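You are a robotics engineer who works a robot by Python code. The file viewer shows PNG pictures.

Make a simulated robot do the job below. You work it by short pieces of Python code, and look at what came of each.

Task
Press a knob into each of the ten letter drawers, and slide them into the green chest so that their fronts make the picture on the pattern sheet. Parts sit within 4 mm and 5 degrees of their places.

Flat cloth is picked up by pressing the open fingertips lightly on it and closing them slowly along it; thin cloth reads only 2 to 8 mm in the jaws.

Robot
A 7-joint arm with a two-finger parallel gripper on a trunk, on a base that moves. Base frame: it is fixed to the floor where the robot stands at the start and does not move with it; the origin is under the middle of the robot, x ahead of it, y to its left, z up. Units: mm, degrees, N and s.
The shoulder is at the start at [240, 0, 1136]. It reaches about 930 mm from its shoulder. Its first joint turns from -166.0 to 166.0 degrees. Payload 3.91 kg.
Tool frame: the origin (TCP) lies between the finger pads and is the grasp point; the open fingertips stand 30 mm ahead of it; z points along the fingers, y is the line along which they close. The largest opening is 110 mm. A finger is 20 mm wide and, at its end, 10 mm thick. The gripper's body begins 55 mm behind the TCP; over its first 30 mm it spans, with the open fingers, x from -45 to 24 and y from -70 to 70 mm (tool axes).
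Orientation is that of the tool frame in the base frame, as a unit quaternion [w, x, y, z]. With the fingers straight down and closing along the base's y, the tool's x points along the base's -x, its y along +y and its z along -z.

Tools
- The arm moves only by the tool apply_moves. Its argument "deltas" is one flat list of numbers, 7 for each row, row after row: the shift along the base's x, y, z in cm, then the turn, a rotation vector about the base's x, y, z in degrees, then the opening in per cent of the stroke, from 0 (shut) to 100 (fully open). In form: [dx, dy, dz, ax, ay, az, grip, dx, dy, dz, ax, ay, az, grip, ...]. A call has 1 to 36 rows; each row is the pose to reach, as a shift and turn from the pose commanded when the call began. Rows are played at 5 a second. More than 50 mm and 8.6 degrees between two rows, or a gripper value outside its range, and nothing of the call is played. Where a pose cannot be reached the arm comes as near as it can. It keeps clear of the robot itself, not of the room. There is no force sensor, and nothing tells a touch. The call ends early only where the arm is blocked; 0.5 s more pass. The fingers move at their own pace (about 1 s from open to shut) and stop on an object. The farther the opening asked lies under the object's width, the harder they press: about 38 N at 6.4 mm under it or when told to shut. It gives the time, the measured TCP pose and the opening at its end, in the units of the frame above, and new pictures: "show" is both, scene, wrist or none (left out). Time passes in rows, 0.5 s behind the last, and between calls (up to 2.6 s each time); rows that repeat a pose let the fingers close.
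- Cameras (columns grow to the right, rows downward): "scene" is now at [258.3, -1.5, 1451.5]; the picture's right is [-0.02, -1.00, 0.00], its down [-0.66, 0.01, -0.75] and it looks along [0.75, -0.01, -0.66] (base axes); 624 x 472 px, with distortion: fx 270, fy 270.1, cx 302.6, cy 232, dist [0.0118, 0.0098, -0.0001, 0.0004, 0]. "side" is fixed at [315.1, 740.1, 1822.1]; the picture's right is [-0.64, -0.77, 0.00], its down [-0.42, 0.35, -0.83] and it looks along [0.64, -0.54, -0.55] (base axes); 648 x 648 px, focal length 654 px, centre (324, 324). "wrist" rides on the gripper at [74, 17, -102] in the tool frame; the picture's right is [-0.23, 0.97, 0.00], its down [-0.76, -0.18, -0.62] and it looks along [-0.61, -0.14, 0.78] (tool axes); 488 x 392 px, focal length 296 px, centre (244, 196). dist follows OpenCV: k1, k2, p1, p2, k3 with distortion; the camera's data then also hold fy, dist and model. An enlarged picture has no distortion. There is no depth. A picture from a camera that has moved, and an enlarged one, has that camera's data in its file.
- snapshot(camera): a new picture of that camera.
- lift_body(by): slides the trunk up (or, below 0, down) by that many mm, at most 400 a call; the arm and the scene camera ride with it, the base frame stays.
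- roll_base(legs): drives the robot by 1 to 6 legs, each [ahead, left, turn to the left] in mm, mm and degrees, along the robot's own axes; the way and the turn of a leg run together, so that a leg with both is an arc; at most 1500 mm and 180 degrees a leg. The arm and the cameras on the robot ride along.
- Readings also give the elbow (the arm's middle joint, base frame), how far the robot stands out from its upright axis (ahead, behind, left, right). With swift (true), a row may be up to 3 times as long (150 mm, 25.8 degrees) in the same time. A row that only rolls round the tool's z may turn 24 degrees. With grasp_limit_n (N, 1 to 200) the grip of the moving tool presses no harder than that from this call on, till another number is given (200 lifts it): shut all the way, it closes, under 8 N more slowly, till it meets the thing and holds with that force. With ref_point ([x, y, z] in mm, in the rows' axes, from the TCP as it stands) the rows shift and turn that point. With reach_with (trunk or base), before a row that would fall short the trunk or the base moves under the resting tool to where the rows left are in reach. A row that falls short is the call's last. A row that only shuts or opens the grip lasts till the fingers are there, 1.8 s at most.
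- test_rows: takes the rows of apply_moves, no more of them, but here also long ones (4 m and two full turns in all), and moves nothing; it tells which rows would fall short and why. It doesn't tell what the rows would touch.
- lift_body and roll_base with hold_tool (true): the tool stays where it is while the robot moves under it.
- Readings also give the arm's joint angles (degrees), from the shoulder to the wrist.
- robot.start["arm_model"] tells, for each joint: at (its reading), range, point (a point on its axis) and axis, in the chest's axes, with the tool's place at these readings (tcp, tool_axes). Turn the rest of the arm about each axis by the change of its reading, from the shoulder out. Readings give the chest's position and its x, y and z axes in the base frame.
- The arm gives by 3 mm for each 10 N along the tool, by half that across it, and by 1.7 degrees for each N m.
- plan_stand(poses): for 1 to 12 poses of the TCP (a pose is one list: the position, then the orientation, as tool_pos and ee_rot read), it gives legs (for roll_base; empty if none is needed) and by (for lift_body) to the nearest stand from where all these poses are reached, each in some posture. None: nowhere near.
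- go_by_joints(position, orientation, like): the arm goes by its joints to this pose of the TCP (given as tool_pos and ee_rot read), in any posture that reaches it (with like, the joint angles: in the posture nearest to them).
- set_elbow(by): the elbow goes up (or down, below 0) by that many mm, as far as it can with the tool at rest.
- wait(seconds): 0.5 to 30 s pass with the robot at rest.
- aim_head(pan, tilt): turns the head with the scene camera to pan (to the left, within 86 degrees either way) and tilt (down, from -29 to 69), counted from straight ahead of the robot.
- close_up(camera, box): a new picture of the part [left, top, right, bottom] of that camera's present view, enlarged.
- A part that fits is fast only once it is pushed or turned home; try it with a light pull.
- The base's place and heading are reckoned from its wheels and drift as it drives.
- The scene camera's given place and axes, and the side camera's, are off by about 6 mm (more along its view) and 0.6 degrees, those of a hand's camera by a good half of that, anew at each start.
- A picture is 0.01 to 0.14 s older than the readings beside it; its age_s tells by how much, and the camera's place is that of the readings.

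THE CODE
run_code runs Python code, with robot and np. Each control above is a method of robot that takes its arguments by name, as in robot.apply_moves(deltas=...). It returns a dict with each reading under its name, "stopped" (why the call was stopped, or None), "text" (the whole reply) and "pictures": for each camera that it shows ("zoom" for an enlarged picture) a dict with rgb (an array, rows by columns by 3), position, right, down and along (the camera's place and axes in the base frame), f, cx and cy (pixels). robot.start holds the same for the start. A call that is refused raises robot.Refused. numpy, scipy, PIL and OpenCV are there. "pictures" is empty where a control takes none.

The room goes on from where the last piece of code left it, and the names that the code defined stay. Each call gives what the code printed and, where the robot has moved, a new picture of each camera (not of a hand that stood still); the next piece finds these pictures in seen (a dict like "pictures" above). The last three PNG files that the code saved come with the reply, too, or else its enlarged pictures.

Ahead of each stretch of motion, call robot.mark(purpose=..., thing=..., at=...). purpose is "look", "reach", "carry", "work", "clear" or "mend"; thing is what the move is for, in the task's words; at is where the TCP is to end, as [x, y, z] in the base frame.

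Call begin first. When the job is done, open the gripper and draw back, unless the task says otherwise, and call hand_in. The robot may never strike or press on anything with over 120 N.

Request:
begin()

```text
The code runs in /workdir/runs/start0.
t: 0.0
tool_pos: [351.1, -401.7, 1148.1]
ee_rot: [0.001, 0.0, 1.0, 0.0]
grip_width: 109.7
joint angles: [18.9, 99.7, 63.1, 110.2, -109.6, -111.1, -135.2]
elbow: [563.0, -145.5, 1210.4]
trunk travel left (down, up): [-651.0, 31.0]
robot x, y, heading: [1.5, -3.5, -0.3]
stands out: [629.0, 340.0, 340.0, 471.0]
chest position: [140.2, 0.7, 1136.0]
chest axes: [[1.0, 0.0, 0.0], [0.0, 1.0, 0.0], [0.0, 0.0, 1.0]]
head pan, tilt: [-1.0, 41.5]
at 0 s; pictures: scene, wrist, side
```

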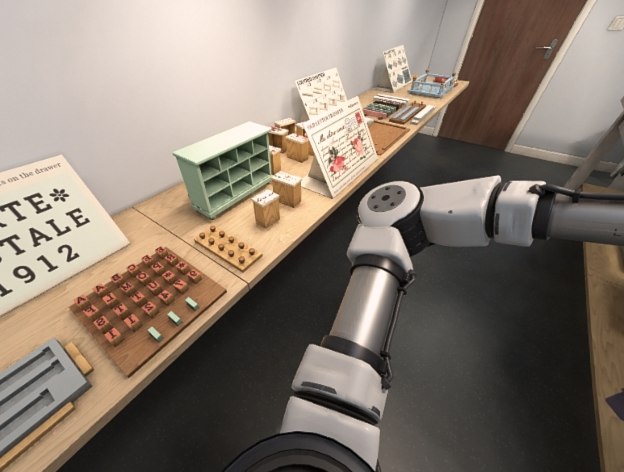

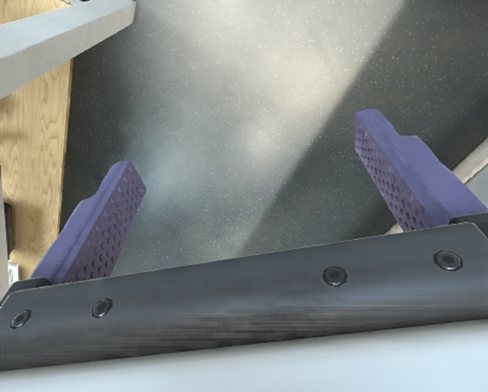

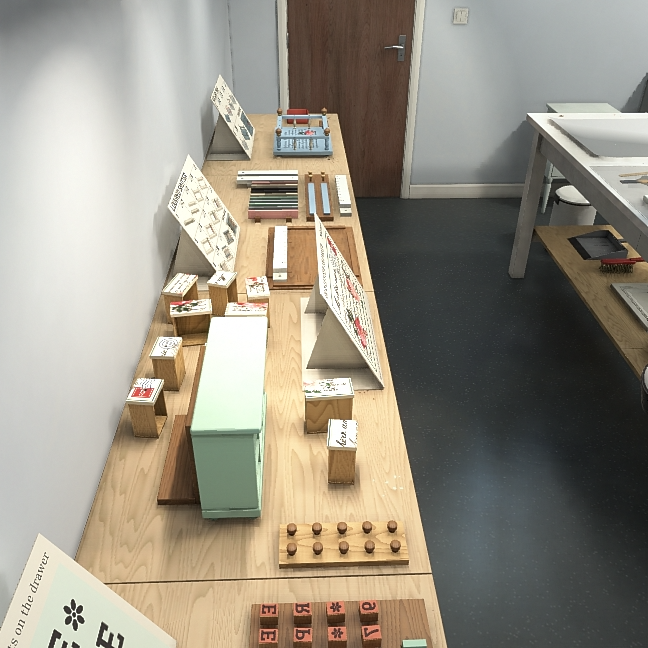

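```python
import numpy as np, json
from PIL import Image
print({k:v for k,v in robot.start.items() if k not in('pictures',)})
for k,p in robot.start['pictures'].items():
    print(k,{a:b for a,b in p.items() if a!='rgb'})
a=robot.close_up(camera='scene',box=[160,90,400,280])
b=robot.close_up(camera='side',box=[110,250,420,590])
print(a['text']);print(a['pictures'].keys())
print({k:v for k,v in a['pictures']['zoom'].items() if k!='rgb'}, a['pictures']['zoom']['rgb'].shape)
```

```text
{'stopped': None, 'text': 't: 0.0\ntool_pos: [351.1, -401.7, 1148.1]\nee_rot: [0.001, 0.0, 1.0, 0.0]\ngrip_width: 109.7\njoint angles: [18.9, 99.7, 63.1, 110.2, -109.6, -111.1, -135.2]\nelbow: [563.0, -145.5, 1210.4]\ntrunk travel left (down, up): [-651.0, 31.0]\nrobot x, y, heading: [1.5, -3.5, -0.3]\nstands out: [629.0, 340.0, 340.0, 471.0]\nchest position: [140.2, 0.7, 1136.0]\nchest axes: [[1.0, 0.0, 0.0], [0.0, 1.0, 0.0], [0.0, 0.0, 1.0]]\nhead pan, tilt: [-1.0, 41.5]', 't': 0.0, 'tool_pos': [351.1, -401.7, 1148.1], 'ee_rot': [0.001, 0.0, 1.0, 0.0], 'grip_width': 109.7, 'joint angles': [18.9, 99.7, 63.1, 110.2, -109.6, -111.1, -135.2], 'elbow': [563.0, -145.5, 1210.4], 'trunk travel left (down, up)': [-651.0, 31.0], 'robot x, y, heading': [1.5, -3.5, -0.3], 'stands out': [629.0, 340.0, 340.0, 471.0], 'chest position': [140.2, 0.7, 1136.0], 'chest axes': [[1.0, 0.0, 0.0], [0.0, 1.0, 0.0], [0.0, 0.0, 1.0]], 'head pan, tilt': [-1.0, 41.5], 'arm_model': {'at': [18.94, 99.73, 63.08, 110.19, -109.58, -111.11, -135.16], 'range': [[-164.0, 164.0], [-66.0, 124.0], [-147.0, 147.0], [2.0, 147.0], [-164.0, 164.0], [-115.0, 115.0], [-172.0, 172.0]], 'point': [[100.0, 0.0, 100.0], [100.0, 0.0, 0.0], [200.7, -34.5, 18.3], [422.8, -144.0, 76.6], [373.1, -240.4, 129.2], [211.2, -401.4, 217.4], [211.2,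 -401.4, 147.4]], 'axis': [[0.0, 0.0, -1.0], [-0.3246, -0.9459, 0.0], [0.9322, -0.3199, 0.1691], [-0.0044, -0.4772, -0.8788], [-0.6613, -0.6578, 0.3605], [-0.7052, 0.709, -0.0001], [-0.0002, -0.0004, -1.0]], 'slides': [False, False, False, False, False, False, False], 'tcp': [211.2, -401.5, 12.4], 'tool_axes': [[-1.0, -0.0002, 0.0002], [-0.0002, 1.0, -0.0004], [-0.0002, -0.0004, -1.0]]}}
scene {'position': array([ 258.3,   -1.5, 1451.5]), 'right': array([-0.0178, -0.9998,  0.    ]), 'down': array([-0.6628,  0.0118, -0.7487]), 'along': array([ 0.7486, -0.0134, -0.6629]), 'f': 270.0, 'cx': 302.6, 'cy': 232.0, 'fy': 270.1, 'dist': array([ 0.0118,  0.0098, -0.0001,  0.0004,  0.    ]), 'model': 'radial', 'age_s': 0.107}
wrist {'position': array([ 275.8, -383.9, 1250.3]), 'right': array([2.271e-01, 9.739e-01, 3.000e-04]), 'down': array([ 0.7616, -0.1778,  0.6232]), 'along': array([ 0.607 , -0.1413, -0.782 ]), 'f': 296.3, 'cx': 244.0, 'cy': 196.0, 'age_s': 0.112}
side {'position': array([ 315.1,  740.1, 1822.1]), 'right': array([-0.6415, -0.7671,  0.    ]), 'down': array([-0.4221,  0.353 , -0.835 ]), 'along': array([ 0.6406, -0.5356, -0.5503]), 'f': 654.1, 'cx': 324.0, 'cy': 324.0, 'age_s': 0.118}
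2.49 times; it has an f, cx and cy of its own
dict_keys(['zoom'])
{'position': array([ 258.3,   -1.5, 1451.5]), 'right': array([-0.0178, -0.9998,  0.    ]), 'down': array([-0.6628,  0.0118, -0.7487]), 'along': array([ 0.7486, -0.0134, -0.6629]), 'f': 671.8, 'cx': 367.8, 'cy': 351.7, 'age_s': 0.107} (471, 624, 3)
at 0 s; pictures: 002_zoom.png, 003_zoom.png
```

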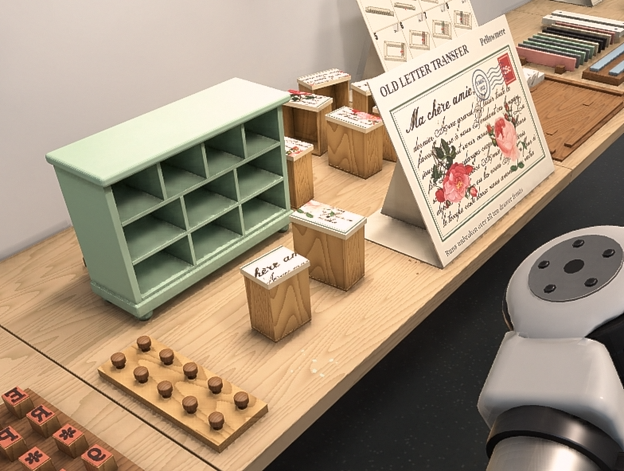

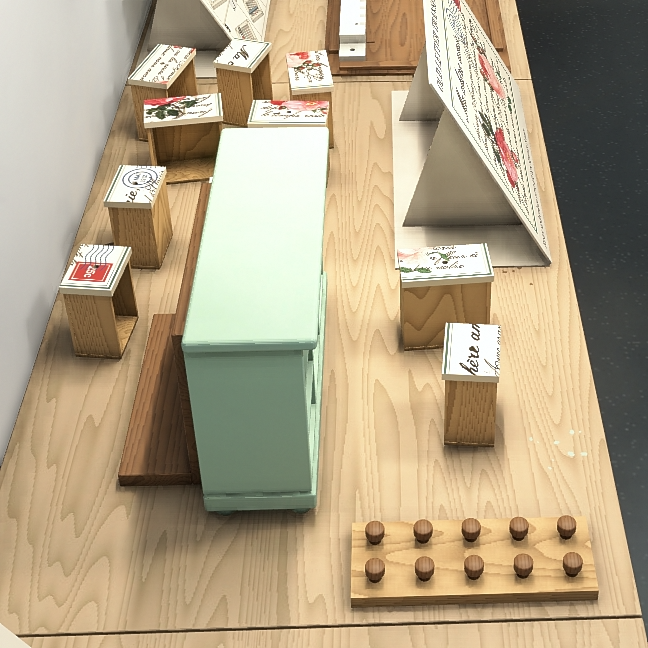

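```python
import cv2
def zoom(cam,box,name=None):
    r=robot.close_up(camera=cam,box=[int(v) for v in box]); p=r['pictures']['zoom']
    if name: Image.fromarray(p['rgb']).save(name)
    return p
Z={}
Z['sheet']=zoom('scene',[295,95,385,200],'a.png')
Z['chest']=zoom('scene',[168,115,285,225],'b.png')
Z['dr1']=zoom('side',[150,255,290,360],'c.png')
```

```text
at 0 s; pictures: a.png, b.png, c.png
```

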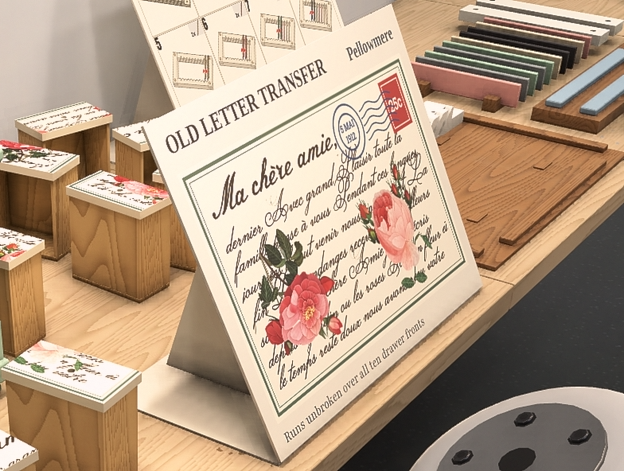

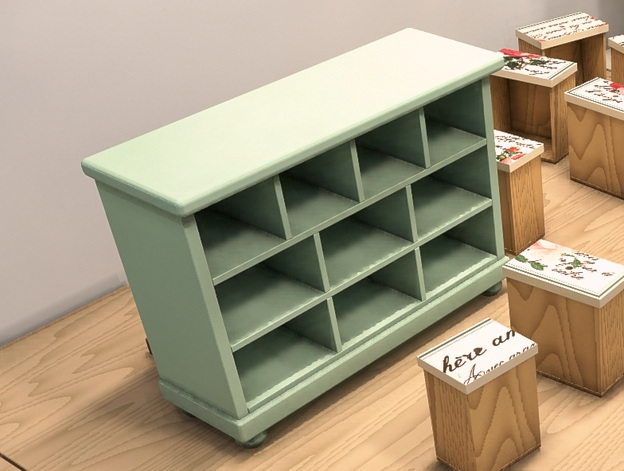

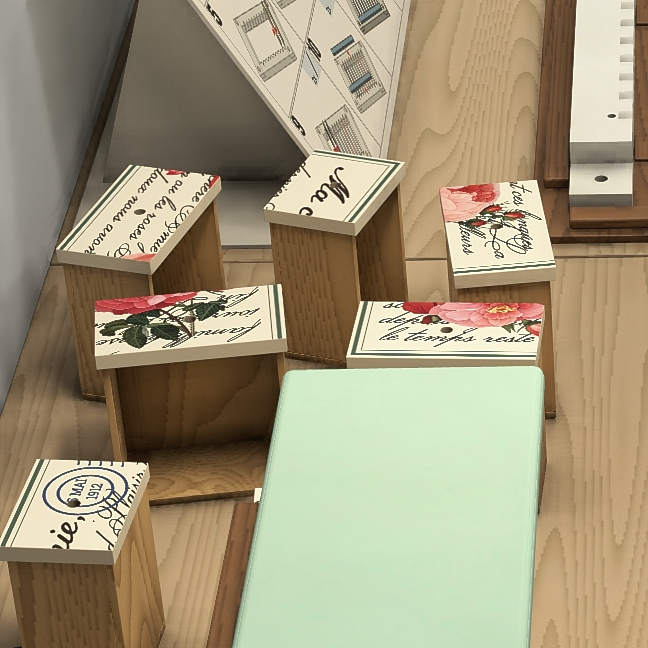

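```python
Z['dr2']=zoom('side',[110,325,220,445],'a.png')
Z['dr3']=zoom('side',[275,368,395,492],'b.png')
Z['kn']=zoom('side',[272,480,415,600],'c.png')
```

```text
at 0 s; pictures: a.png, b.png, c.png
```

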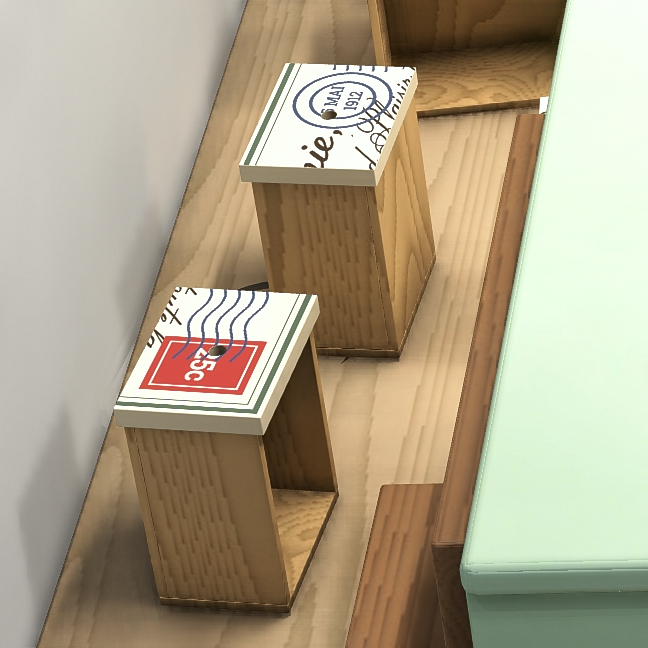

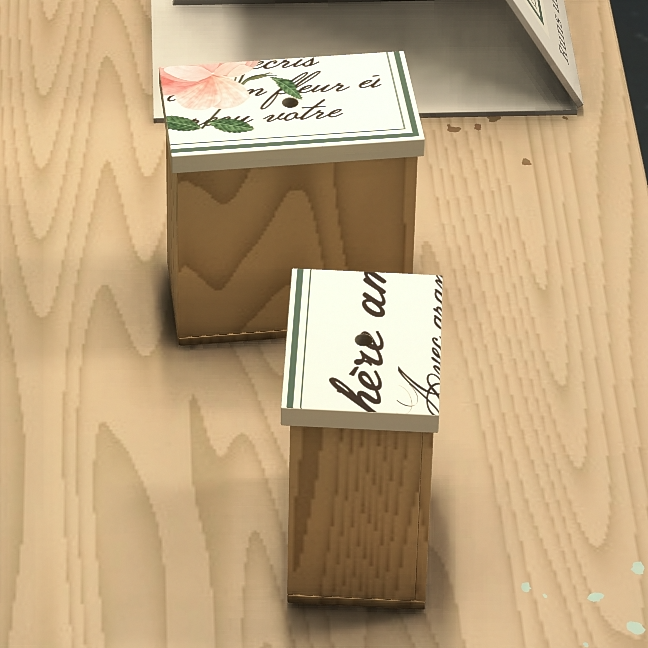

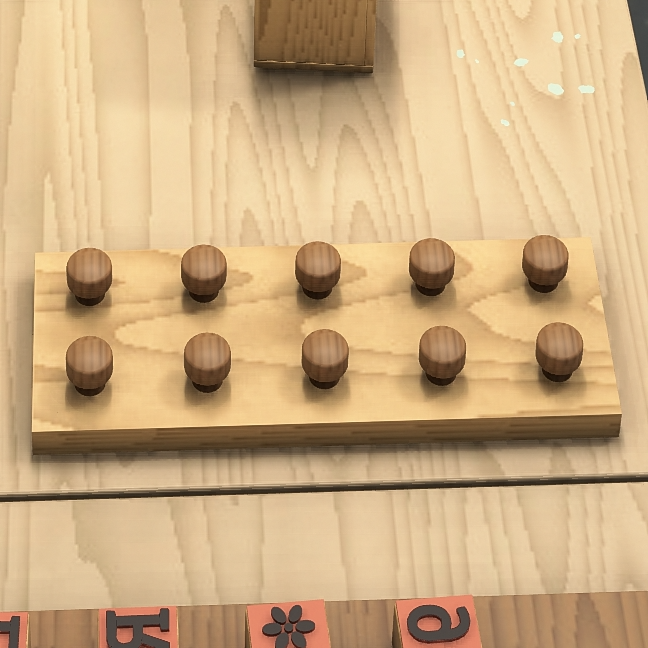

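```python
Z['s_kn']=zoom('scene',[185,205,280,280],'a.png')
Z['s_dr3']=zoom('scene',[235,160,320,235],'b.png')
Z['s_dr1']=zoom('scene',[250,105,335,180],'c.png')
```

```text
at 0 s; pictures: a.png, b.png, c.png
```

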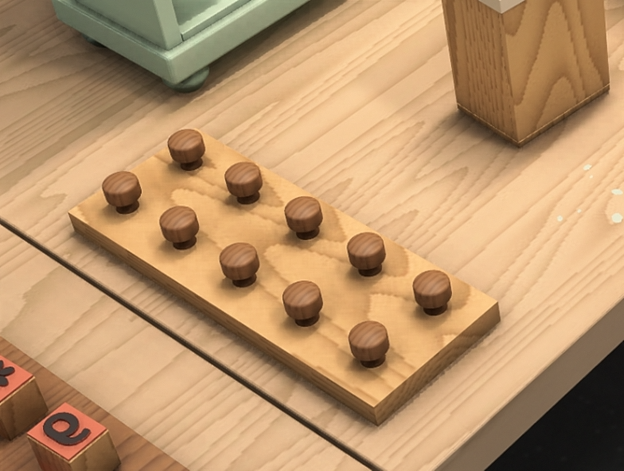

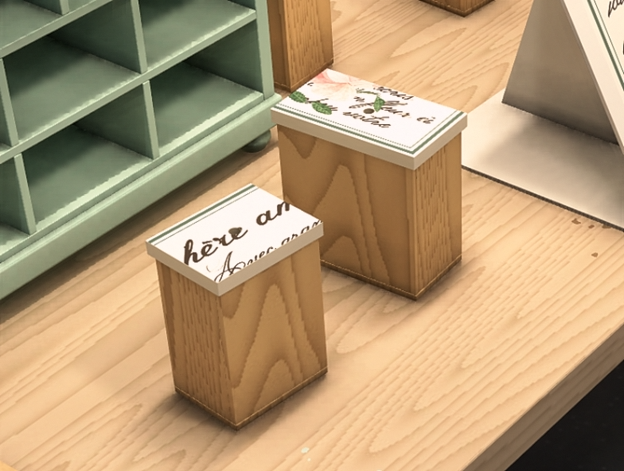

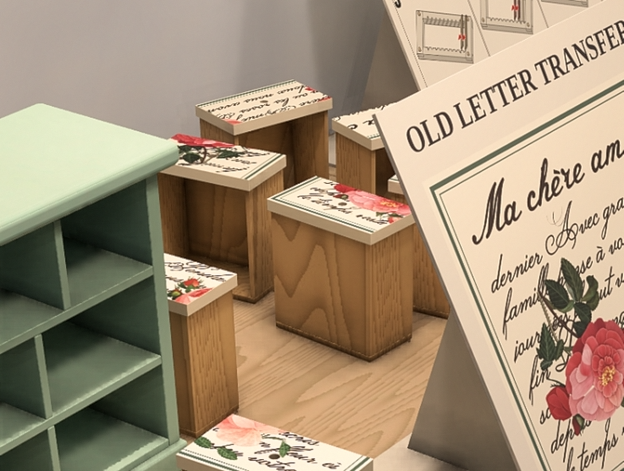

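```python
def ray(p,u,v):
    x=(u-p['cx'])/p['f']; y=(v-p['cy'])/p.get('fy',p['f'])
    if 'dist' in p and p['dist'] is not None:
        xy=cv2.undistortPoints(np.array([[[x,y]]],float),np.eye(3),np.array(p['dist'],float))[0,0]; x,y=xy
    d=p['along']+x*p['right']+y*p['down']; return np.array(p['position'],float),d/np.linalg.norm(d)
def proj(p,X):
    X=np.atleast_2d(X)-p['position']; z=X@p['along']; x=X@p['right']/z; y=X@p['down']/z
    if 'dist' in p and p['dist'] is not None:
        k1,k2,p1,p2,k3=p['dist']; r2=x*x+y*y; k=1+k1*r2+k2*r2*r2+k3*r2**3
        x,y=x*k+2*p1*x*y+p2*(r2+2*x*x), y*k+p1*(r2+2*y*y)+2*p2*x*y
    return np.stack([p['cx']+p['f']*x,p['cy']+p.get('fy',p['f'])*y],1)
def tri(*obs):
    A=np.zeros((3,3));b=np.zeros(3);rs=[ray(*o) for o in obs]
    for o,d in rs:
        M=np.eye(3)-np.outer(d,d);A+=M;b+=M@o
    X=np.linalg.solve(A,b)
    return X,[float(np.linalg.norm(np.cross(X-o,d))) for o,d in rs]
def onz(p,u,v,z):
    o,d=ray(p,u,v); return o+d*(z-o[2])/d[2]
np.set_printoptions(precision=1,suppress=True,linewidth=160)
T={}
T['trayA']=tri((Z['kn'],32,432),(Z['s_kn'],68,213))
T['trayB']=tri((Z['kn'],621,414),(Z['s_kn'],376,406))
T['trayBbot']=tri((Z['kn'],619,436),(Z['s_kn'],379,425))
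T['trayC']=tri((Z['kn'],592,238),(Z['s_kn'],499,302))
T['k0']=tri((Z['kn'],89,352),(Z['s_kn'],120,182))
T['k4']=tri((Z['kn'],560,339),(Z['s_kn'],368,333))
T['k9']=tri((Z['kn'],546,251),(Z['s_kn'],433,282))
T['d1a']=tri((Z['dr3'],281,408),(Z['s_dr3'],146,241))
T['d1b']=tri((Z['dr3'],439,415),(Z['s_dr3'],218,282))
T['d1c']=tri((Z['dr3'],443,275),(Z['s_dr3'],323,222))
T['d1d']=tri((Z['dr3'],292,268),(Z['s_dr3'],253,184))
T['d1bot']=tri((Z['dr3'],425,609),(Z['s_dr3'],237,430))
T['d2a']=tri((Z['dr3'],171,156),(Z['s_dr3'],270,108))
T['d2b']=tri((Z['dr3'],424,140),(Z['s_dr3'],414,157))
T['d2c']=tri((Z['dr3'],405,51),(Z['s_dr3'],467,113))
T['d2d']=tri((Z['dr3'],160,66),(Z['s_dr3'],329,68))
T['d2h']=tri((Z['dr3'],290,102),(Z['s_dr3'],369,111))
for k,(X,e) in T.items(): print(k,X,np.array(e))
```

```text
trayA [912.3 341.3 851.5] [3.1 3.1]
trayB [775.3 162.1 852.2] [1.1 1.1]
trayBbot [774.7 162.4 839.6] [1.2 1.2]
trayC [840.5 111.3 853.4] [1.7 1.7]
k0 [915.6 310.7 869.9] [3.2 3.2]
k4 [804.6 167.1 870.9] [1.8 1.8]
k9 [838.3 141.1 870.2] [1.9 1.9]
d1a [1007.   154.5  943.7] [3.1 3.1]
d1b [967.5 113.  944.6] [2.6 2.6]
d1c [1021.5   61.9  944.8] [3.1 3.1]
d1d [1062.5  102.4  943.1] [3.4 3.4]
d1bot [971.  113.1 841.8] [2.4 2.4]
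d2a [1141.8   98.3  945.1] [3.7 3.7]
d2b [1085.8   13.8  944.8] [3.1 3.1]
d2c [1131.7  -17.   946.2] [3.5 3.5]
d2d [1189.9   65.8  944.6] [3.8 3.8]
d2h [1137.5   40.2  945. ] [3.7 3.7]
at 0 s; pictures: none, as the robot has not moved
```

```python
S0=robot.start['pictures']
th=np.radians(-37.5)
U=np.array([np.cos(th),np.sin(th),0]);V=np.array([-np.sin(th),np.cos(th),0])
def tf(X): X=np.array(X); return np.array([X@U,X@V,X[2]])
for k,(X,e) in T.items(): print(k,tf(X))
Z['side_chest']=zoom('side',[140,300,300,530],'a.png')
zt=944.7
D={'25c':(Z['dr2'],[(114,410),(263,417),(319,294),(177,287)]),
'ie':(Z['dr2'],[(239,165),(376,170),(417,67),(286,63)]),
'fam':(Z['dr1'],[(96,356),(286,338),(282,284),(94,300)]),
'temps':(Z['dr1'],[(348,354),(543,358),(545,305),(361,301)]),
'roses':(Z['dr1'],[(56,250),(151,260),(221,177),(129,165)]),
'Ma':(Z['dr1'],[(264,207),(354,222),(405,162),(314,150)]),
'fleurs':(Z['dr1'],[(454,274),(556,266),(538,180),(440,187)])}
for k,(p,c) in D.items():
    P=np.array([tf(onz(p,u,v,zt)) for u,v in c]); print(k,P.mean(0),[round(np.linalg.norm(P[i]-P[(i+1)%4]),1) for i in range(4)], np.degrees(np.arctan2(*(P[1]-P[0]+P[2]-P[3])[1::-1])))
print('pend',[tf(onz(Z['s_dr1'],u,v,zt)) for u,v in [(187,305),(237,273),(165,253)]])
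print('table edge',[tf(onz(S0['side'],u,v,840)) for u,v in [(433,574),(374,291),(338,114),(77,575),(150,335)]])
print('table edge',[tf(onz(S0['scene'],u,v,840)) for u,v in [(248,283),(410,130),(30,468)]])
```

```text
trayA [516.  826.1 851.5]
trayB [516.4 600.6 852.2]
trayBbot [515.8 600.5 839.6]
trayC [599.1 600.  853.4]
k0 [537.2 803.9 869.9]
k4 [536.6 622.4 870.9]
k9 [579.2 622.3 870.2]
d1a [704.9 735.6 943.7]
d1b [698.8 678.7 944.6]
d1c [772.8 671.  944.8]
d1d [780.6 728.1 943.1]
d1bot [701.5 680.8 841.8]
d2a [846.  773.1 945.1]
d2b [853.  671.9 944.8]
d2c [908.1 675.4 946.2]
d2d [904.  776.6 944.6]
d2h [878.  724.3 945. ]
25c [ 892.4 1110.9  944.7] [np.float64(58.1), np.float64(75.9), np.float64(58.0), np.float64(76.3)] -96.67237698591228
ie [1051.  1092.8  944.7] [np.float64(58.4), np.float64(76.3), np.float64(58.1), np.float64(75.8)] -95.67482549036208
fam [1224.9 1057.5  944.7] [np.float64(101.4), np.float64(57.6), np.float64(103.2), np.float64(59.0)] -82.46568394945135
temps [1208.4  914.6  944.7] [np.float64(105.5), np.float64(54.5), np.float64(102.4), np.float64(54.7)] -94.67512307470962
roses [1344.8 1101.5  944.7] [np.float64(57.2), np.float64(99.2), np.float64(59.1), np.float64(102.3)] -105.2186917613089
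Ma [1372.5  991.3  944.7] [np.float64(57.4), np.float64(74.8), np.float64(58.4), np.float64(71.8)] -108.64840842569166
fleurs [1320.1  893.5  944.7] [np.float64(57.4), np.float64(100.7), np.float64(57.8), np.float64(101.1)] -83.81955288087907
pend [array([990.7, 892.7, 944.7]), array([1048.4,  897.7,  944.7]), array([1043.4,  959.3,  944.7])]
table edge [array([496.6, 561.4, 840. ]), array([1459.2,  561.6,  840. ]), array([3313.7,  557.2,  840. ]), array([ 520.4, 1175.1,  840. ]), array([1254.6, 1181.4,  840. ])]
table edge [array([495.8, 561.5, 840. ]), array([1869. ,  596.8,  840. ]), array([  7.2, 579.6, 840. ])]
at 0 s; pictures: a.png
```

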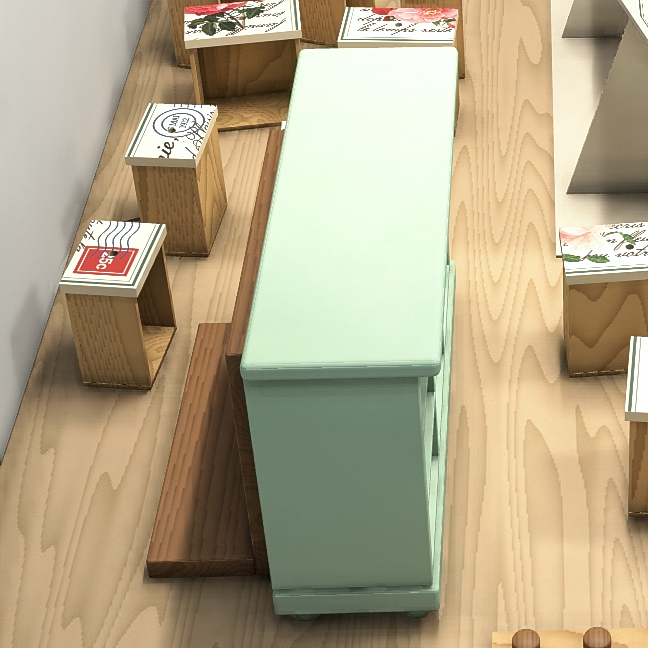

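```python
for n,a,b in [('bl',(243,365),(84,161)),('fl',(440,359),(182,205)),('fr',(457,50),(502,55)),('br',(301,49),(411,29))]:
    X,e=tri((Z['side_chest'],*a),(Z['chest'],*b)); print(n,tf(X),np.array(e))
Z['side_sheet']=zoom('side',[280,200,400,400],'a.png')
Z['s_ch2']=zoom('scene',[195,130,280,220],'b.png')
Z['s_ch3']=zoom('side',[150,330,230,420],'c.png')
```

```text
bl [ 615.2  965.2 1075. ] [4.4 4.4]
fl [ 614.8  849.4 1075.4] [4.6 4.6]
fr [ 949.1  849.9 1078. ] [4. 4.]
br [ 955.7  966.  1075.6] [5.7 5.7]
at 0 s; pictures: a.png, b.png, c.png
```

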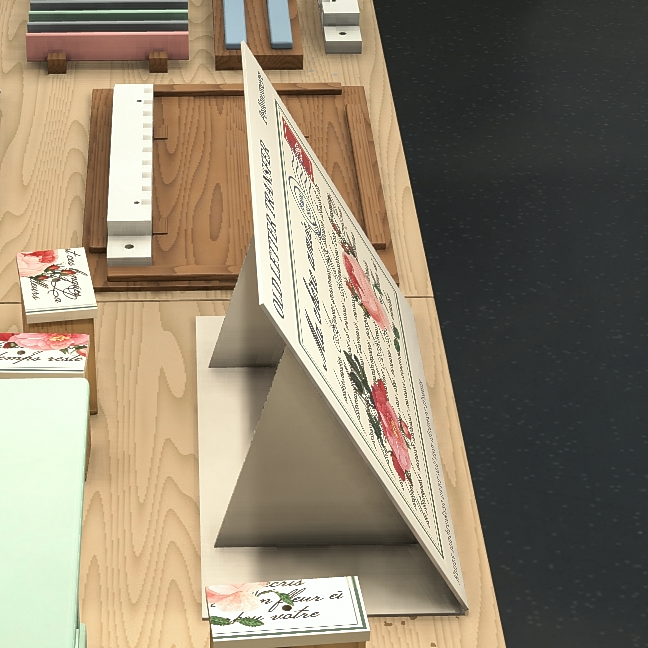

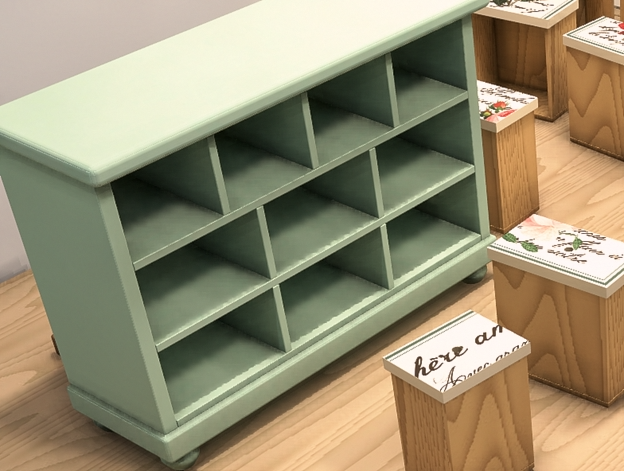

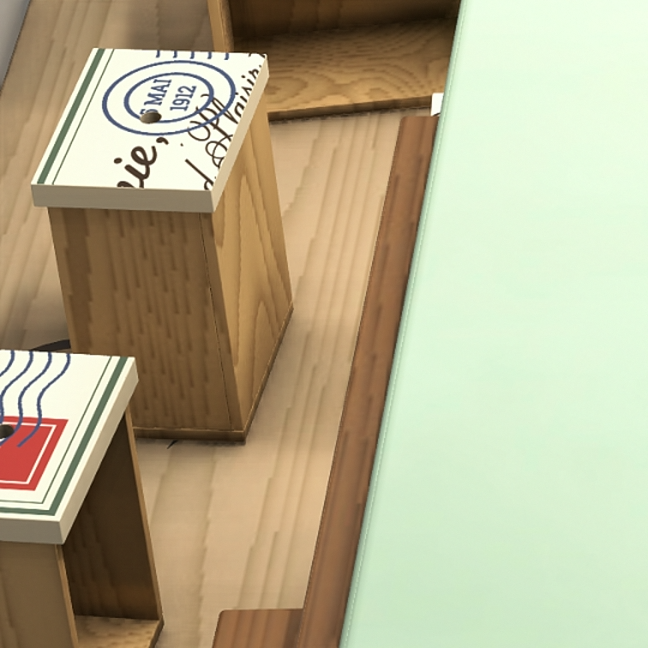

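```python
for n,a,b in [('TL',(260,305),(143,124)),('TR',(243,42),(392,5)),('BL',(466,612),(280,463)),('BR',(408,300),(482,289))]:
    X,e=tri((Z['side_sheet'],*a),(Z['sheet'],*b)); print(n,tf(X),np.array(e))
print('base',[tf(onz(Z['side_sheet'],u,v,842)) for u,v in [(201,618),(196,316)]])
def onv(p,u,v,vv):
    o,d=ray(p,u,v); return o+d*(vv-o@V)/(d@V)
for vv in (855,):
  for n,c in dict(TLtop=(110,182),TLbot=(134,262),MLtop=(136,269),MLbot=(156,345),BLtop=(158,352),BLbot=(176,416),TRtop=(470,15),TRbot=(467,91),MRbot=(473,165),BRbot=(480,235),d1=(222,214),d2=(314,169),d3=(393,128),e1=(273,278),e2=(380,217),f1=(287,351),f2=(389,288)).items():
    print(n,tf(onv(Z['s_ch2'],*c,vv)))
print('fence base',[tf(onz(Z['side_chest'],u,v,852)) for u,v in [(147,562),(199,323),(253,561)]])
print('fence top',[tf(onv(Z['side_chest'],u,v,985)) for u,v in [(226,354),(271,127)]])
print('white', tf(onz(Z['s_ch3'],432,94,zt)))
print('robot', tf([0,0,0]))
```

```text
TL [ 993.9  737.4 1106.8] [3.2 3.2]
TR [1412.7  736.7 1106.4] [5.3 5.3]
BL [993.4 588.  844.8] [2.4 2.4]
BR [1424.2  590.5  844.1] [10.3 10.3]
base [array([1001.8,  780.5,  842. ]), array([1427.7,  779.1,  842. ])]
TLtop [ 622.   855.  1059.8]
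TLbot [ 623.2  855.  1006.3]
MLtop [ 623.2  855.  1001.4]
MLbot [622.5 855.  946.7]
BLtop [622.5 855.  941.3]
BLbot [622.7 855.  890.7]
TRtop [ 932.4  855.  1059.6]
TRbot [ 922.4  855.  1006.6]
MRbot [921.6 855.  948.1]
BRbot [922.3 855.  888. ]
d1 [ 692.1  855.  1008.1]
d2 [ 770.7  855.  1006.8]
d3 [ 845.6  855.  1007.2]
e1 [720.6 855.  947.5]
e2 [822.2 855.  948.2]
f1 [719.8 855.  889. ]
f2 [821.2 855.  889.9]
fence base [array([ 673.3, 1062.2,  852. ]), array([ 917.5, 1062.8,  852. ]), array([671.2, 990.3, 852. ])]
fence top [array([ 663.7,  985. , 1046.4]), array([ 906.8,  985. , 1046.8])]
white [1060.5 1004.2  944.7]
robot [0. 0. 0.]
at 0 s; pictures: none, as the robot has not moved
```

```python
from scipy.spatial.transform import Rotation as Rot
from scipy.optimize import least_squares
AM=robot.start['arm_model']
Q0=np.array(AM['at']);AX=np.array(AM['axis'],float);AX/=np.linalg.norm(AX,axis=1)[:,None];PT=np.array(AM['point'],float)
RNG=np.array(AM['range']);TCP0=np.array(AM['tcp']);R0=np.array(AM['tool_axes']).T
R0=Rot.from_matrix(R0).as_matrix()
def rod(a,t):
    K=np.array([[0,-a[2],a[1]],[a[2],0,-a[0]],[-a[1],a[0],0]]);return np.eye(3)+np.sin(t)*K+(1-np.cos(t))*K@K
def fk(q):
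    R=np.eye(3);t=np.zeros(3);ps=[];ax=[]
    for i in range(7):
        ps.append(R@PT[i]+t);ax.append(R@AX[i])
        Ri=rod(AX[i],np.radians(q[i]-Q0[i]));t=t+R@(PT[i]-Ri@PT[i]);R=R@Ri
    return R@TCP0+t,R@R0,np.array(ps),np.array(ax)
def jac(q):
    p,R,ps,ax=fk(q);J=np.zeros((6,7))
    J[:3]=np.cross(ax,p-ps).T;J[3:]=ax.T*300
    return p,R,J,ps
def ik(q,pt,Rt,it=60,null=0.0):
    q=np.array(q,float)
    for k in range(it):
        p,R,J,ps=jac(q);e=np.r_[pt-p,300*Rot.from_matrix(Rt@R.T).as_rotvec()]
        if np.linalg.norm(e)<0.05 and null==0:break
        n=np.linalg.norm(e); e2=e*min(1,60/n)
        free=np.ones(7)
        for _ in range(3):
            Jf=J*free;dq=np.degrees(Jf.T@np.linalg.solve(Jf@Jf.T+25*np.eye(6),e2))
            bad=((q+dq<RNG[:,0])|(q+dq>RNG[:,1]))&(free>0)
            if not bad.any():break
            free[bad]=0
        q=np.clip(q+dq,RNG[:,0],RNG[:,1])
    p,R,J,ps=jac(q);e=np.r_[pt-p,300*Rot.from_matrix(Rt@R.T).as_rotvec()]
    return q,np.linalg.norm(e)
print(fk(np.zeros(7)))
print(robot.test_rows(deltas=[0,0,5,0,0,0,100])['text'])
def quat(R): x=Rot.from_matrix(R).as_quat(); return [float(x[3]),float(x[0]),float(x[1]),float(x[2])]
def q2R(q): return Rot.from_quat([q[1],q[2],q[3],q[0]]).as_matrix()
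M0=np.stack([U,V,[0,0,1]],1)  # table->base
def Rdown(a):  # camera side (tool x) at angle a in table frame (0=+u, 90=+v)
    a=np.radians(a);x=np.array([np.cos(a),np.sin(a),0]);z=np.array([0,0,-1.]);return np.stack([x,np.cross(z,x),z],1)
Rfwd=np.stack([[0,0,1.],[1.,0,0],[0,1.,0]],1)
print(np.linalg.det(Rfwd))
poses=[([537,804,890],Rdown(90)),([579,622,890],Rdown(90)),([1345,1101,990],Rdown(-90)),([892,1111,990],Rdown(-90)),([672,710,915],Rfwd),([880,710,915],Rfwd),([890,820,1033],Rfwd)]
r=robot.plan_stand(poses=[list(map(float,M0@np.array(p)))+quat(M0@R) for p,R in poses]);print(r['text'])
```

```text
(array([ 100. ,   -0.1, -925. ]), array([[-1., -0.,  0.],
       [-0.,  1., -0.],
       [-0., -0., -1.]]), array([[ 100. ,    0. ,  100. ],
       [ 100. ,    0. ,    0. ],
       [ 100. ,    0.1, -108. ],
       [ 135.4,   -0. , -359.9],
       [ 100. ,   -0. , -475.2],
       [ 100. ,   -0. , -720. ],
       [ 100. ,   -0.1, -790. ]]), array([[ 0.,  0., -1.],
       [-0., -1.,  0.],
       [ 0., -0., -1.],
       [ 0., -1.,  0.],
       [ 0., -0., -1.],
       [ 0., -1.,  0.],
       [ 0., -0., -1.]]))
every row is in reach
1.0
legs: [[1200.0, -450.0, 0.0], [0.0, 0.0, 60.0]]
by: 0.0
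at 0 s; pictures: scene, wrist, side
```

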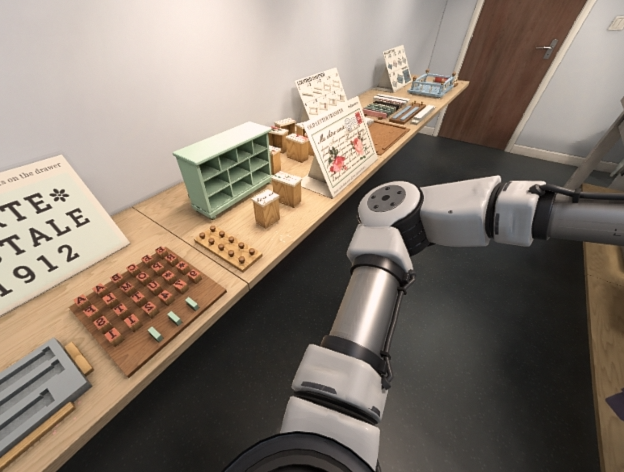

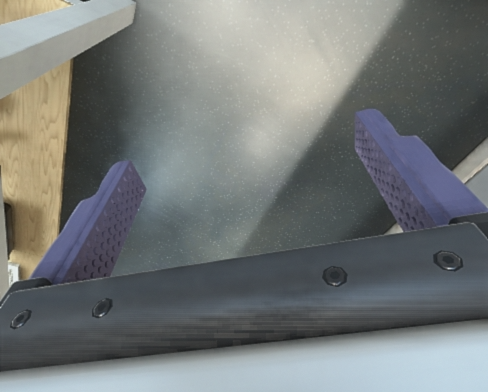

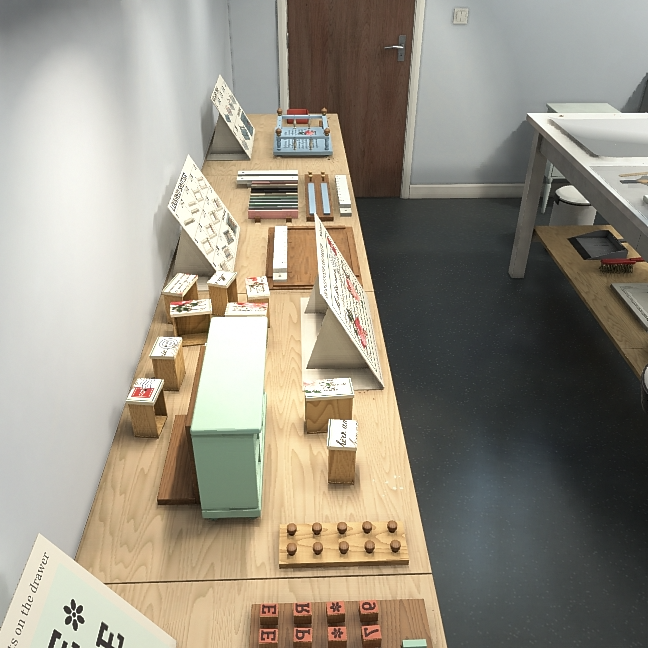

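```python
print('white table foot',tf(onz(S0['side'],517,277,0)), 'shelf',[tf(onz(S0['side'],u,v,250)) for u,v in [(535,229),(640,380)]],[tf(onz(S0['scene'],u,v,250)) for u,v in [(585,255),(603,470)]])
print('top',[tf(onz(S0['side'],u,v,900)) for u,v in [(527,114),(647,215)]])
def chestframe(us,vs,zs,hd):  # shoulder pos & heading (deg left of +v) -> R,t of chest in table frame
    a=np.radians(90+hd);R=np.array([[np.cos(a),-np.sin(a),0],[np.sin(a),np.cos(a),0],[0,0,1]])
    return R,np.array([us,vs,zs])-R@[100,0,0]
def boxd(P,lo,hi): return np.linalg.norm(np.maximum(np.maximum(np.array(lo)-P,P-np.array(hi)),0),axis=-1)
def sheetd(P):
    a=np.array([589,842.]);b=np.array([737,1107.]);w=P[...,1:]-a;t=np.clip(w@(b-a)/((b-a)@(b-a)),0,1)
    d=np.linalg.norm(w-t[...,None]*(b-a),axis=-1);du=np.maximum(np.maximum(994-P[...,0],P[...,0]-1424),0);return np.hypot(d,du)
def envd(P): return np.minimum.reduce([sheetd(P),boxd(P,[612,848,840],[955,985,1077]),boxd(P,[-2000,561,800],[4000,1200,840]),1180-P[...,1]])
def armpts(q,R,t):
    p,Rt,ps,ax=fk(q);ps=ps@R.T+t
    s=np.linspace(0,1,9)[:,None]
    return ps[1]+s*(ps[3]-ps[1]),ps[3]+s*(ps[5]-ps[3]),ps
def sols(p,Rt,R,t,n=36):
    # analytic sweep of the swivel
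    pc=R.T@(np.array(p)-t);Rc=R.T@Rt;w=pc-205*Rc[:,2]-[100,0,0];d=np.linalg.norm(w);L=np.hypot(360,35.4)
    if d>2*L-1: return []
    off=np.arctan2(35.4,360);q4=2*np.arccos(d/2/L)+2*off
    out=[];n1=w/d;e1=np.cross(n1,[0,0,1.]);e1/=np.linalg.norm(e1);e2=np.cross(e1,n1)
    for sw in np.arange(-180,180,360/n):
        e=np.cos(np.radians(sw))*e2+np.sin(np.radians(sw))*e1   # 0 = elbow up, +90 = right
        E=w/2+e*np.sqrt(L*L-d*d/4)
        for sg in (1,-1):
            pass
        out.append((sw,E,q4))
    return out
for q4 in (2,20,60,110,147):
    q=np.array([0,90,0,q4,0,0,0.]);print(q4,fk(q)[2][[3,5]],np.linalg.norm(fk(q)[2][5]-[100,0,0]))
```

```text
white table foot [3000.6 -452.6    0. ] shelf [array([3099.5, -542.4,  250. ]), array([1738.5, -524.7,  250. ])] [array([2135.4, -521. ,  250. ]), array([ 936.2, -526.7,  250. ])]
top [array([3059.4, -372.5,  900. ]), array([1829.5, -414.5,  900. ])]
2 [[459.9  -0.   35.4]
 [821.   -0.1  12.6]] 721.079704438702
20 [[459.9  -0.   35.4]
 [810.3  -0.  125.3]] 721.2974448665303
60 [[459.9  -0.   35.4]
 [670.6  -0.  329.4]] 658.8583695197467
110 [[459.9  -0.   35.4]
 [370.   -0.  385.7]] 470.8779653833783
147 [[459.9  -0.   35.4]
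 [177.3  -0.  261.1]] 272.2839626787233
at 0 s; pictures: none, as the robot has not moved
```

```python
LL=np.hypot(360,35.4);OFF=np.arctan2(35.4,360)
def Ry(t):c,s=np.cos(t),np.sin(t);return np.array([[c,0,s],[0,1,0],[-s,0,c]])
def Rz(t):c,s=np.cos(t),np.sin(t);return np.array([[c,-s,0],[s,c,0],[0,0,1]])
def Rx(t):c,s=np.cos(t),np.sin(t);return np.array([[1,0,0],[0,c,-s],[0,s,c]])
RZ0=np.diag([-1.,1,-1])
def wrap(a): return (a+180)%360-180
def zyz(R):
    b=np.arccos(np.clip(R[2,2],-1,1));a=np.arctan2(R[1,2],R[0,2]);c=np.arctan2(R[2,1],-R[2,0])
    return [wrap(-np.degrees([a,b,c])),wrap(-np.degrees([a+np.pi,-b,c+np.pi]))]
def frame(a,b):
    x=a/np.linalg.norm(a);z=np.cross(a,b);z/=np.linalg.norm(z);return np.stack([x,np.cross(z,x),z],1)
def aik(p,Rt,R,t,sw,margin=0):
    pc=R.T@(np.array(p,float)-t);Rc=R.T@Rt;w=pc-205*Rc[:,2]-[100,0,0];d=np.linalg.norm(w)
    if d>2*LL-0.5: return []
    q4=2*np.arccos(d/2/LL)+2*OFF
    E0=np.array([35.4,0,-360]);w0=E0+Ry(-q4)@np.array([-35.4,0,-360])
    n1=w/d;e1=np.cross(n1,[0,0,1.]);e1/=np.linalg.norm(e1);e2=np.cross(e1,n1)
    e=np.cos(np.radians(sw))*e2+np.sin(np.radians(sw))*e1;E=w/2+e*np.sqrt(LL*LL-d*d/4)
    Rs=frame(w,E)@frame(w0,E0).T;Rw=(Rs@Ry(-q4)).T@Rc@RZ0.T
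    out=[]
    for a in zyz(Rs):
        for b in zyz(Rw):
            q=np.r_[a,np.degrees(q4),b]
            if np.all(q>=RNG[:,0]+margin)&np.all(q<=RNG[:,1]-margin): out.append(q)
    return out
def swivel(q):
    ps=fk(q)[2];w=ps[5]-ps[1];E=ps[3]-ps[1];n1=w/np.linalg.norm(w);e1=np.cross(n1,[0,0,1.]);e1/=np.linalg.norm(e1);e2=np.cross(e1,n1);return np.degrees(np.arctan2(E@e1,E@e2))
print(swivel(Q0),aik(TCP0,R0,np.eye(3),np.zeros(3),swivel(Q0)))
def clear(q,R,t):
    ua,fa,ps=armpts(q,R,t)
    c=min(envd(ua).min()-55,envd(fa).min()-55,envd(ps[3:4]).min()-75)
    P=(np.r_[ua[3:],fa]-t)@R
    tr=np.hypot(np.maximum(P[:,0]+20,0)+np.minimum(P[:,0]+200,0),np.maximum(np.abs(P[:,1])-100,0)).min()-60
    return c,tr
KEY={'tray_far':([537,804,890],Rdown(90)),'tray_near':([579,622,890],Rdown(90)),'ecris':([878,724,980],Rdown(0)),'pend':([1035,950,980],Rdown(0)),'fleurs':([1320,893,980],Rdown(-90)),'temps':([1208,914,980],Rdown(0)),'roses':([1345,1101,980],Rdown(-105)),'rosesUp':([1345,1101,1100],Rdown(-105)),'25c':([892,1111,980],Rdown(-90)),'BLpre':([672,695,915],Rfwd),'BLin':([672,810,915],Rfwd),'BRpre':([880,695,915],Rfwd),'BRin':([880,810,915],Rfwd),'TRpre':([890,695,1033],Rfwd),'TLin':([660,810,1033],Rfwd)}
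def report(us,vs,zs,hd):
    R,t=chestframe(us,vs,zs,hd);print('--',us,vs,zs,hd)
    for k,(p,Rt) in KEY.items():
        ok=[]
        for sw in range(-180,180,10):
            for q in aik(p,Rt,R,t,sw,3):
                if q[1]>0 and min(clear(q,R,t))>15: ok.append(sw);break
        print(k,[s for s in ok if s-10 not in ok],[s for s in ok if s+10 not in ok],end=' | ')
    print()
for st in [(1100,450,1167,0),(1100,500,1167,0),(1130,520,1167,20),(1130,520,1167,45),(1190,612,1167,8),(1000,520,1167,0)]: report(*st)
```

```text
-97.5594280629138 [array([  18.9,   99.7,   63.1,  110.2, -109.6, -111.1, -135.2]), array([ 18.9,  99.7,  63.1, 110.2,  70.4, 111.1,  44.8])]
-- 1100 450 1167 0
tray_far [-180, 40, 160] [-40, 50, 170] | tray_near [-130, -80, 40] [-110, -40, 80] | ecris [-110, 60] [-60, 80] | pend [-100, 60] [-60, 80] | fleurs [-80, 60] [-60, 90] | temps [-90, 60] [-60, 90] | roses [-80, 40] [-40, 70] | rosesUp [-130, 40] [-40, 120] | 25c [] [] | BLpre [-180] [-170] | BLin [-70] [-50] | BRpre [] [] | BRin [-70] [-60] | TRpre [] [] | TLin [-170, -60, 40] [-150, -40, 40] | 
-- 1100 500 1167 0
tray_far [-150, 40] [-40, 40] | tray_near [-50, 40] [-40, 80] | ecris [-110, 60] [-60, 80] | pend [-100, 60] [-60, 80] | fleurs [-80, 60] [-60, 90] | temps [-90, 60] [-60, 90] | roses [-80, 40] [-40, 80] | rosesUp [-110, 50] [-50, 100] | 25c [] [] | BLpre [] [] | BLin [-50] [-50] | BRpre [] [] | BRin [] [] | TRpre [] [] | TLin [-160, -40] [-160, -40] | 
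-- 1130 520 1167 20
tray_far [-160, 40] [-40, 40] | tray_near [-130, 40] [-40, 80] | ecris [-110, 60] [-60, 80] | pend [-100, 60] [-60, 80] | fleurs [-80, 60] [-60, 90] | temps [-90, 60] [-60, 90] | roses [-80, 40] [-40, 80] | rosesUp [-100, 60] [-60, 100] | 25c [] [] | BLpre [-170, -60] [-160, -50] | BLin [-130] [-50] | BRpre [] [] | BRin [-70] [-60] | TRpre [] [] | TLin [-160] [-40] | 
-- 1130 520 1167 45
tray_far [-160, 40] [-40, 40] | tray_near [-130, 40] [-40, 80] | ecris [-110, 60] [-60, 80] | pend [-100, 60] [-60, 80] | fleurs [-80] [-60] | temps [-90, 60] [-60, 70] | roses [-80, 40] [-40, 80] | rosesUp [-100, 60] [-60, 100] | 25c [] [] | BLpre [-170] [-50] | BLin [-130] [-50] | BRpre [-70] [-60] | BRin [-120] [-60] | TRpre [] [] | TLin [-160] [-40] | 
-- 1190 612 1167 8
tray_far [-150] [-40] | tray_near [-140, -70, 40] [-120, -40, 70] | ecris [60] [80] | pend [-100, 60] [-60, 80] | fleurs [-80, 60] [-60, 90] | temps [-80, 60] [-60, 90] | roses [-80, 60] [-60, 80] | rosesUp [-100, 70] [-70, 100] | 25c [] [] | BLpre [] [] | BLin [-50] [-50] | BRpre [] [] | BRin [] [] | TRpre [] [] | TLin [-150, -40] [-150, -40] | 
-- 1000 520 1167 0
tray_far [-130, 40] [-40, 40] | tray_near [50] [80] | ecris [] [] | pend [-100, 60] [-60, 80] | fleurs [-80, 60] [-60, 90] | temps [-90, 60] [-60, 90] | roses [-80, 40] [-40, 80] | rosesUp [-110, 40] [-40, 110] | 25c [] [] | BLpre [] [] | BLin [] [] | BRpre [] [] | BRin [] [] | TRpre [] [] | TLin [] [] |
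at 0 s; pictures: none, as the robot has not moved
```

```python
def okset(p,Rt,R,t,sws=range(-170,-20,10),mg=5):
    ok=[]
    for sw in sws:
        for q in aik(p,Rt,R,t,sw,mg):
            if q[1]>0 and min(clear(q,R,t))>10: ok.append(sw);break
    return ok
KEY2={'BLpre':([672,708,915],Rfwd),'BLin':([672,820,915],Rfwd),'BRpre':([880,708,915],Rfwd),'BRin':([880,820,915],Rfwd),'MRpre':([880,708,975],Rfwd),'TRpre':([890,708,1033],Rfwd),'TLin':([660,820,1033],Rfwd),
'roses':([1345,1101,1040],Rdown(-105)),'25c':([892,1105,1040],Rdown(-90)),'ecris':([878,724,980],Rdown(0)),'here':([739,703,980],Rdown(90)),'tray_far':([537,804,900],Rdown(90))}
print(list(KEY2))
for hd in (0,25,50):
  for us in (1100,1150,1200,1250):
    for vs in (450,490,530):
        R,t=chestframe(us,vs,1160,hd)
        print(hd,us,vs,[len(okset(p,Rt,R,t)) for p,Rt in KEY2.values()])
```

```text
['BLpre', 'BLin', 'BRpre', 'BRin', 'MRpre', 'TRpre', 'TLin', 'roses', '25c', 'ecris', 'here', 'tray_far']
0 1100 450 [1, 4, 0, 3, 0, 0, 7, 7, 9, 5, 6, 12]
0 1100 490 [1, 2, 0, 1, 0, 0, 3, 7, 7, 4, 4, 11]
0 1100 530 [0, 1, 0, 0, 0, 0, 2, 5, 6, 0, 0, 10]
0 1150 450 [1, 8, 0, 2, 0, 0, 11, 7, 7, 6, 6, 14]
0 1150 490 [1, 3, 0, 1, 0, 0, 6, 6, 8, 6, 6, 14]
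0 1150 530 [0, 1, 0, 0, 0, 0, 3, 4, 7, 0, 0, 12]
0 1200 450 [3, 11, 0, 3, 0, 0, 14, 7, 0, 6, 6, 0]
0 1200 490 [2, 7, 0, 2, 0, 0, 9, 5, 7, 6, 6, 0]
0 1200 530 [0, 2, 0, 0, 0, 0, 5, 4, 6, 0, 1, 14]
0 1250 450 [7, 12, 0, 3, 1, 1, 14, 7, 0, 6, 7, 0]
0 1250 490 [4, 11, 0, 2, 1, 0, 14, 5, 8, 6, 6, 0]
0 1250 530 [1, 11, 0, 0, 0, 0, 9, 4, 6, 1, 6, 0]
25 1100 450 [11, 9, 1, 7, 0, 0, 14, 7, 9, 5, 6, 12]
25 1100 490 [6, 9, 0, 5, 0, 0, 13, 7, 7, 4, 6, 11]
25 1100 530 [4, 9, 0, 3, 0, 0, 13, 5, 6, 0, 6, 10]
25 1150 450 [13, 10, 2, 7, 3, 0, 14, 7, 7, 6, 6, 14]
25 1150 490 [13, 10, 1, 5, 2, 0, 13, 6, 8, 6, 6, 14]
25 1150 530 [8, 9, 0, 4, 0, 0, 13, 4, 7, 4, 6, 12]
25 1200 450 [13, 11, 4, 9, 3, 4, 14, 7, 0, 6, 6, 0]
25 1200 490 [13, 10, 2, 7, 2, 2, 13, 5, 7, 6, 6, 0]
25 1200 530 [12, 10, 1, 5, 1, 1, 13, 4, 6, 6, 6, 14]
25 1250 450 [13, 12, 6, 9, 7, 6, 14, 7, 0, 6, 7, 0]
25 1250 490 [13, 11, 4, 9, 5, 3, 14, 5, 8, 6, 6, 0]
25 1250 530 [12, 11, 2, 6, 3, 2, 13, 4, 6, 6, 6, 0]
50 1100 450 [13, 9, 5, 9, 0, 0, 14, 7, 9, 5, 6, 12]
50 1100 490 [13, 9, 4, 9, 0, 0, 13, 7, 7, 4, 6, 11]
50 1100 530 [12, 9, 2, 6, 0, 0, 13, 5, 6, 0, 6, 10]
50 1150 450 [13, 10, 7, 9, 9, 0, 14, 7, 7, 6, 6, 14]
50 1150 490 [13, 10, 5, 8, 7, 0, 13, 6, 8, 6, 6, 14]
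50 1150 530 [12, 9, 4, 8, 5, 0, 13, 4, 7, 4, 6, 12]
50 1200 450 [13, 11, 10, 9, 13, 13, 14, 7, 0, 6, 6, 0]
50 1200 490 [13, 10, 8, 9, 10, 13, 13, 5, 7, 6, 6, 0]
50 1200 530 [12, 10, 6, 9, 6, 9, 13, 4, 6, 6, 6, 14]
50 1250 450 [13, 12, 13, 9, 14, 13, 14, 7, 0, 6, 7, 0]
50 1250 490 [13, 11, 13, 9, 14, 13, 14, 5, 8, 6, 6, 0]
50 1250 530 [12, 11, 10, 9, 14, 13, 13, 4, 6, 6, 6, 0]
at 0 s; pictures: none, as the robot has not moved
```

```python
def show(r):
    print({k:r[k] for k in ('t','tool_pos','ee_rot','grip_width','joint angles','elbow','trunk travel left (down, up)','robot x, y, heading','chest position','stopped') if k in r})
robot.mark(purpose='reach',thing='knobs and drawers (drive to the stand at the chest)',at=[1248,-872,1178])
r=robot.lift_body(by=30);show(r)
r=robot.roll_base(legs=[[897,-468,0]]);show(r);print(r['text'])
```

```text
{'t': 0.9, 'tool_pos': [352.2, -401.5, 1178.0], 'ee_rot': [0.001, 0.0, 1.0, 0.0], 'grip_width': 109.7, 'joint angles': [19.0, 99.8, 62.8, 110.0, -109.7, -111.4, -135.2], 'elbow': [562.7, -144.9, 1244.7], 'trunk travel left (down, up)': [-681.0, 1.0], 'robot x, y, heading': [1.5, -3.5, -0.3], 'chest position': [139.4, -0.5, 1163.8], 'stopped': None}
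{'t': 6.3, 'tool_pos': [1280.9, -863.9, 1178.4], 'ee_rot': [0.0, -0.007, 1.0, 0.0], 'grip_width': 109.7, 'joint angles': [19.1, 99.8, 62.8, 109.9, -109.7, -111.4, -135.2], 'elbow': [1486.3, -605.5, 1244.5], 'trunk travel left (down, up)': [-678.0, 4.0], 'robot x, y, heading': [925.4, -467.5, 1.3], 'chest position': [1062.8, -464.9, 1163.4], 'stopped': None}
t: 6.3
tool_pos: [1280.9, -863.9, 1178.4]
ee_rot: [0.0, -0.007, 1.0, 0.0]
grip_width: 109.7
joint angles: [19.1, 99.8, 62.8, 109.9, -109.7, -111.4, -135.2]
elbow: [1486.3, -605.5, 1244.5]
trunk travel left (down, up): [-678.0, 4.0]
robot x, y, heading: [925.4, -467.5, 1.3]
stands out: [629.0, 340.0, 340.0, 471.0]
chest position: [1062.8, -464.9, 1163.4]
chest axes: [[0.9999, 0.0151, 0.0001], [-0.0151, 0.9999, -0.0001], [-0.0001, 0.0001, 1.0]]
head pan, tilt: [-1.0, 41.5]
at 6 s; pictures: scene, wrist, side
```

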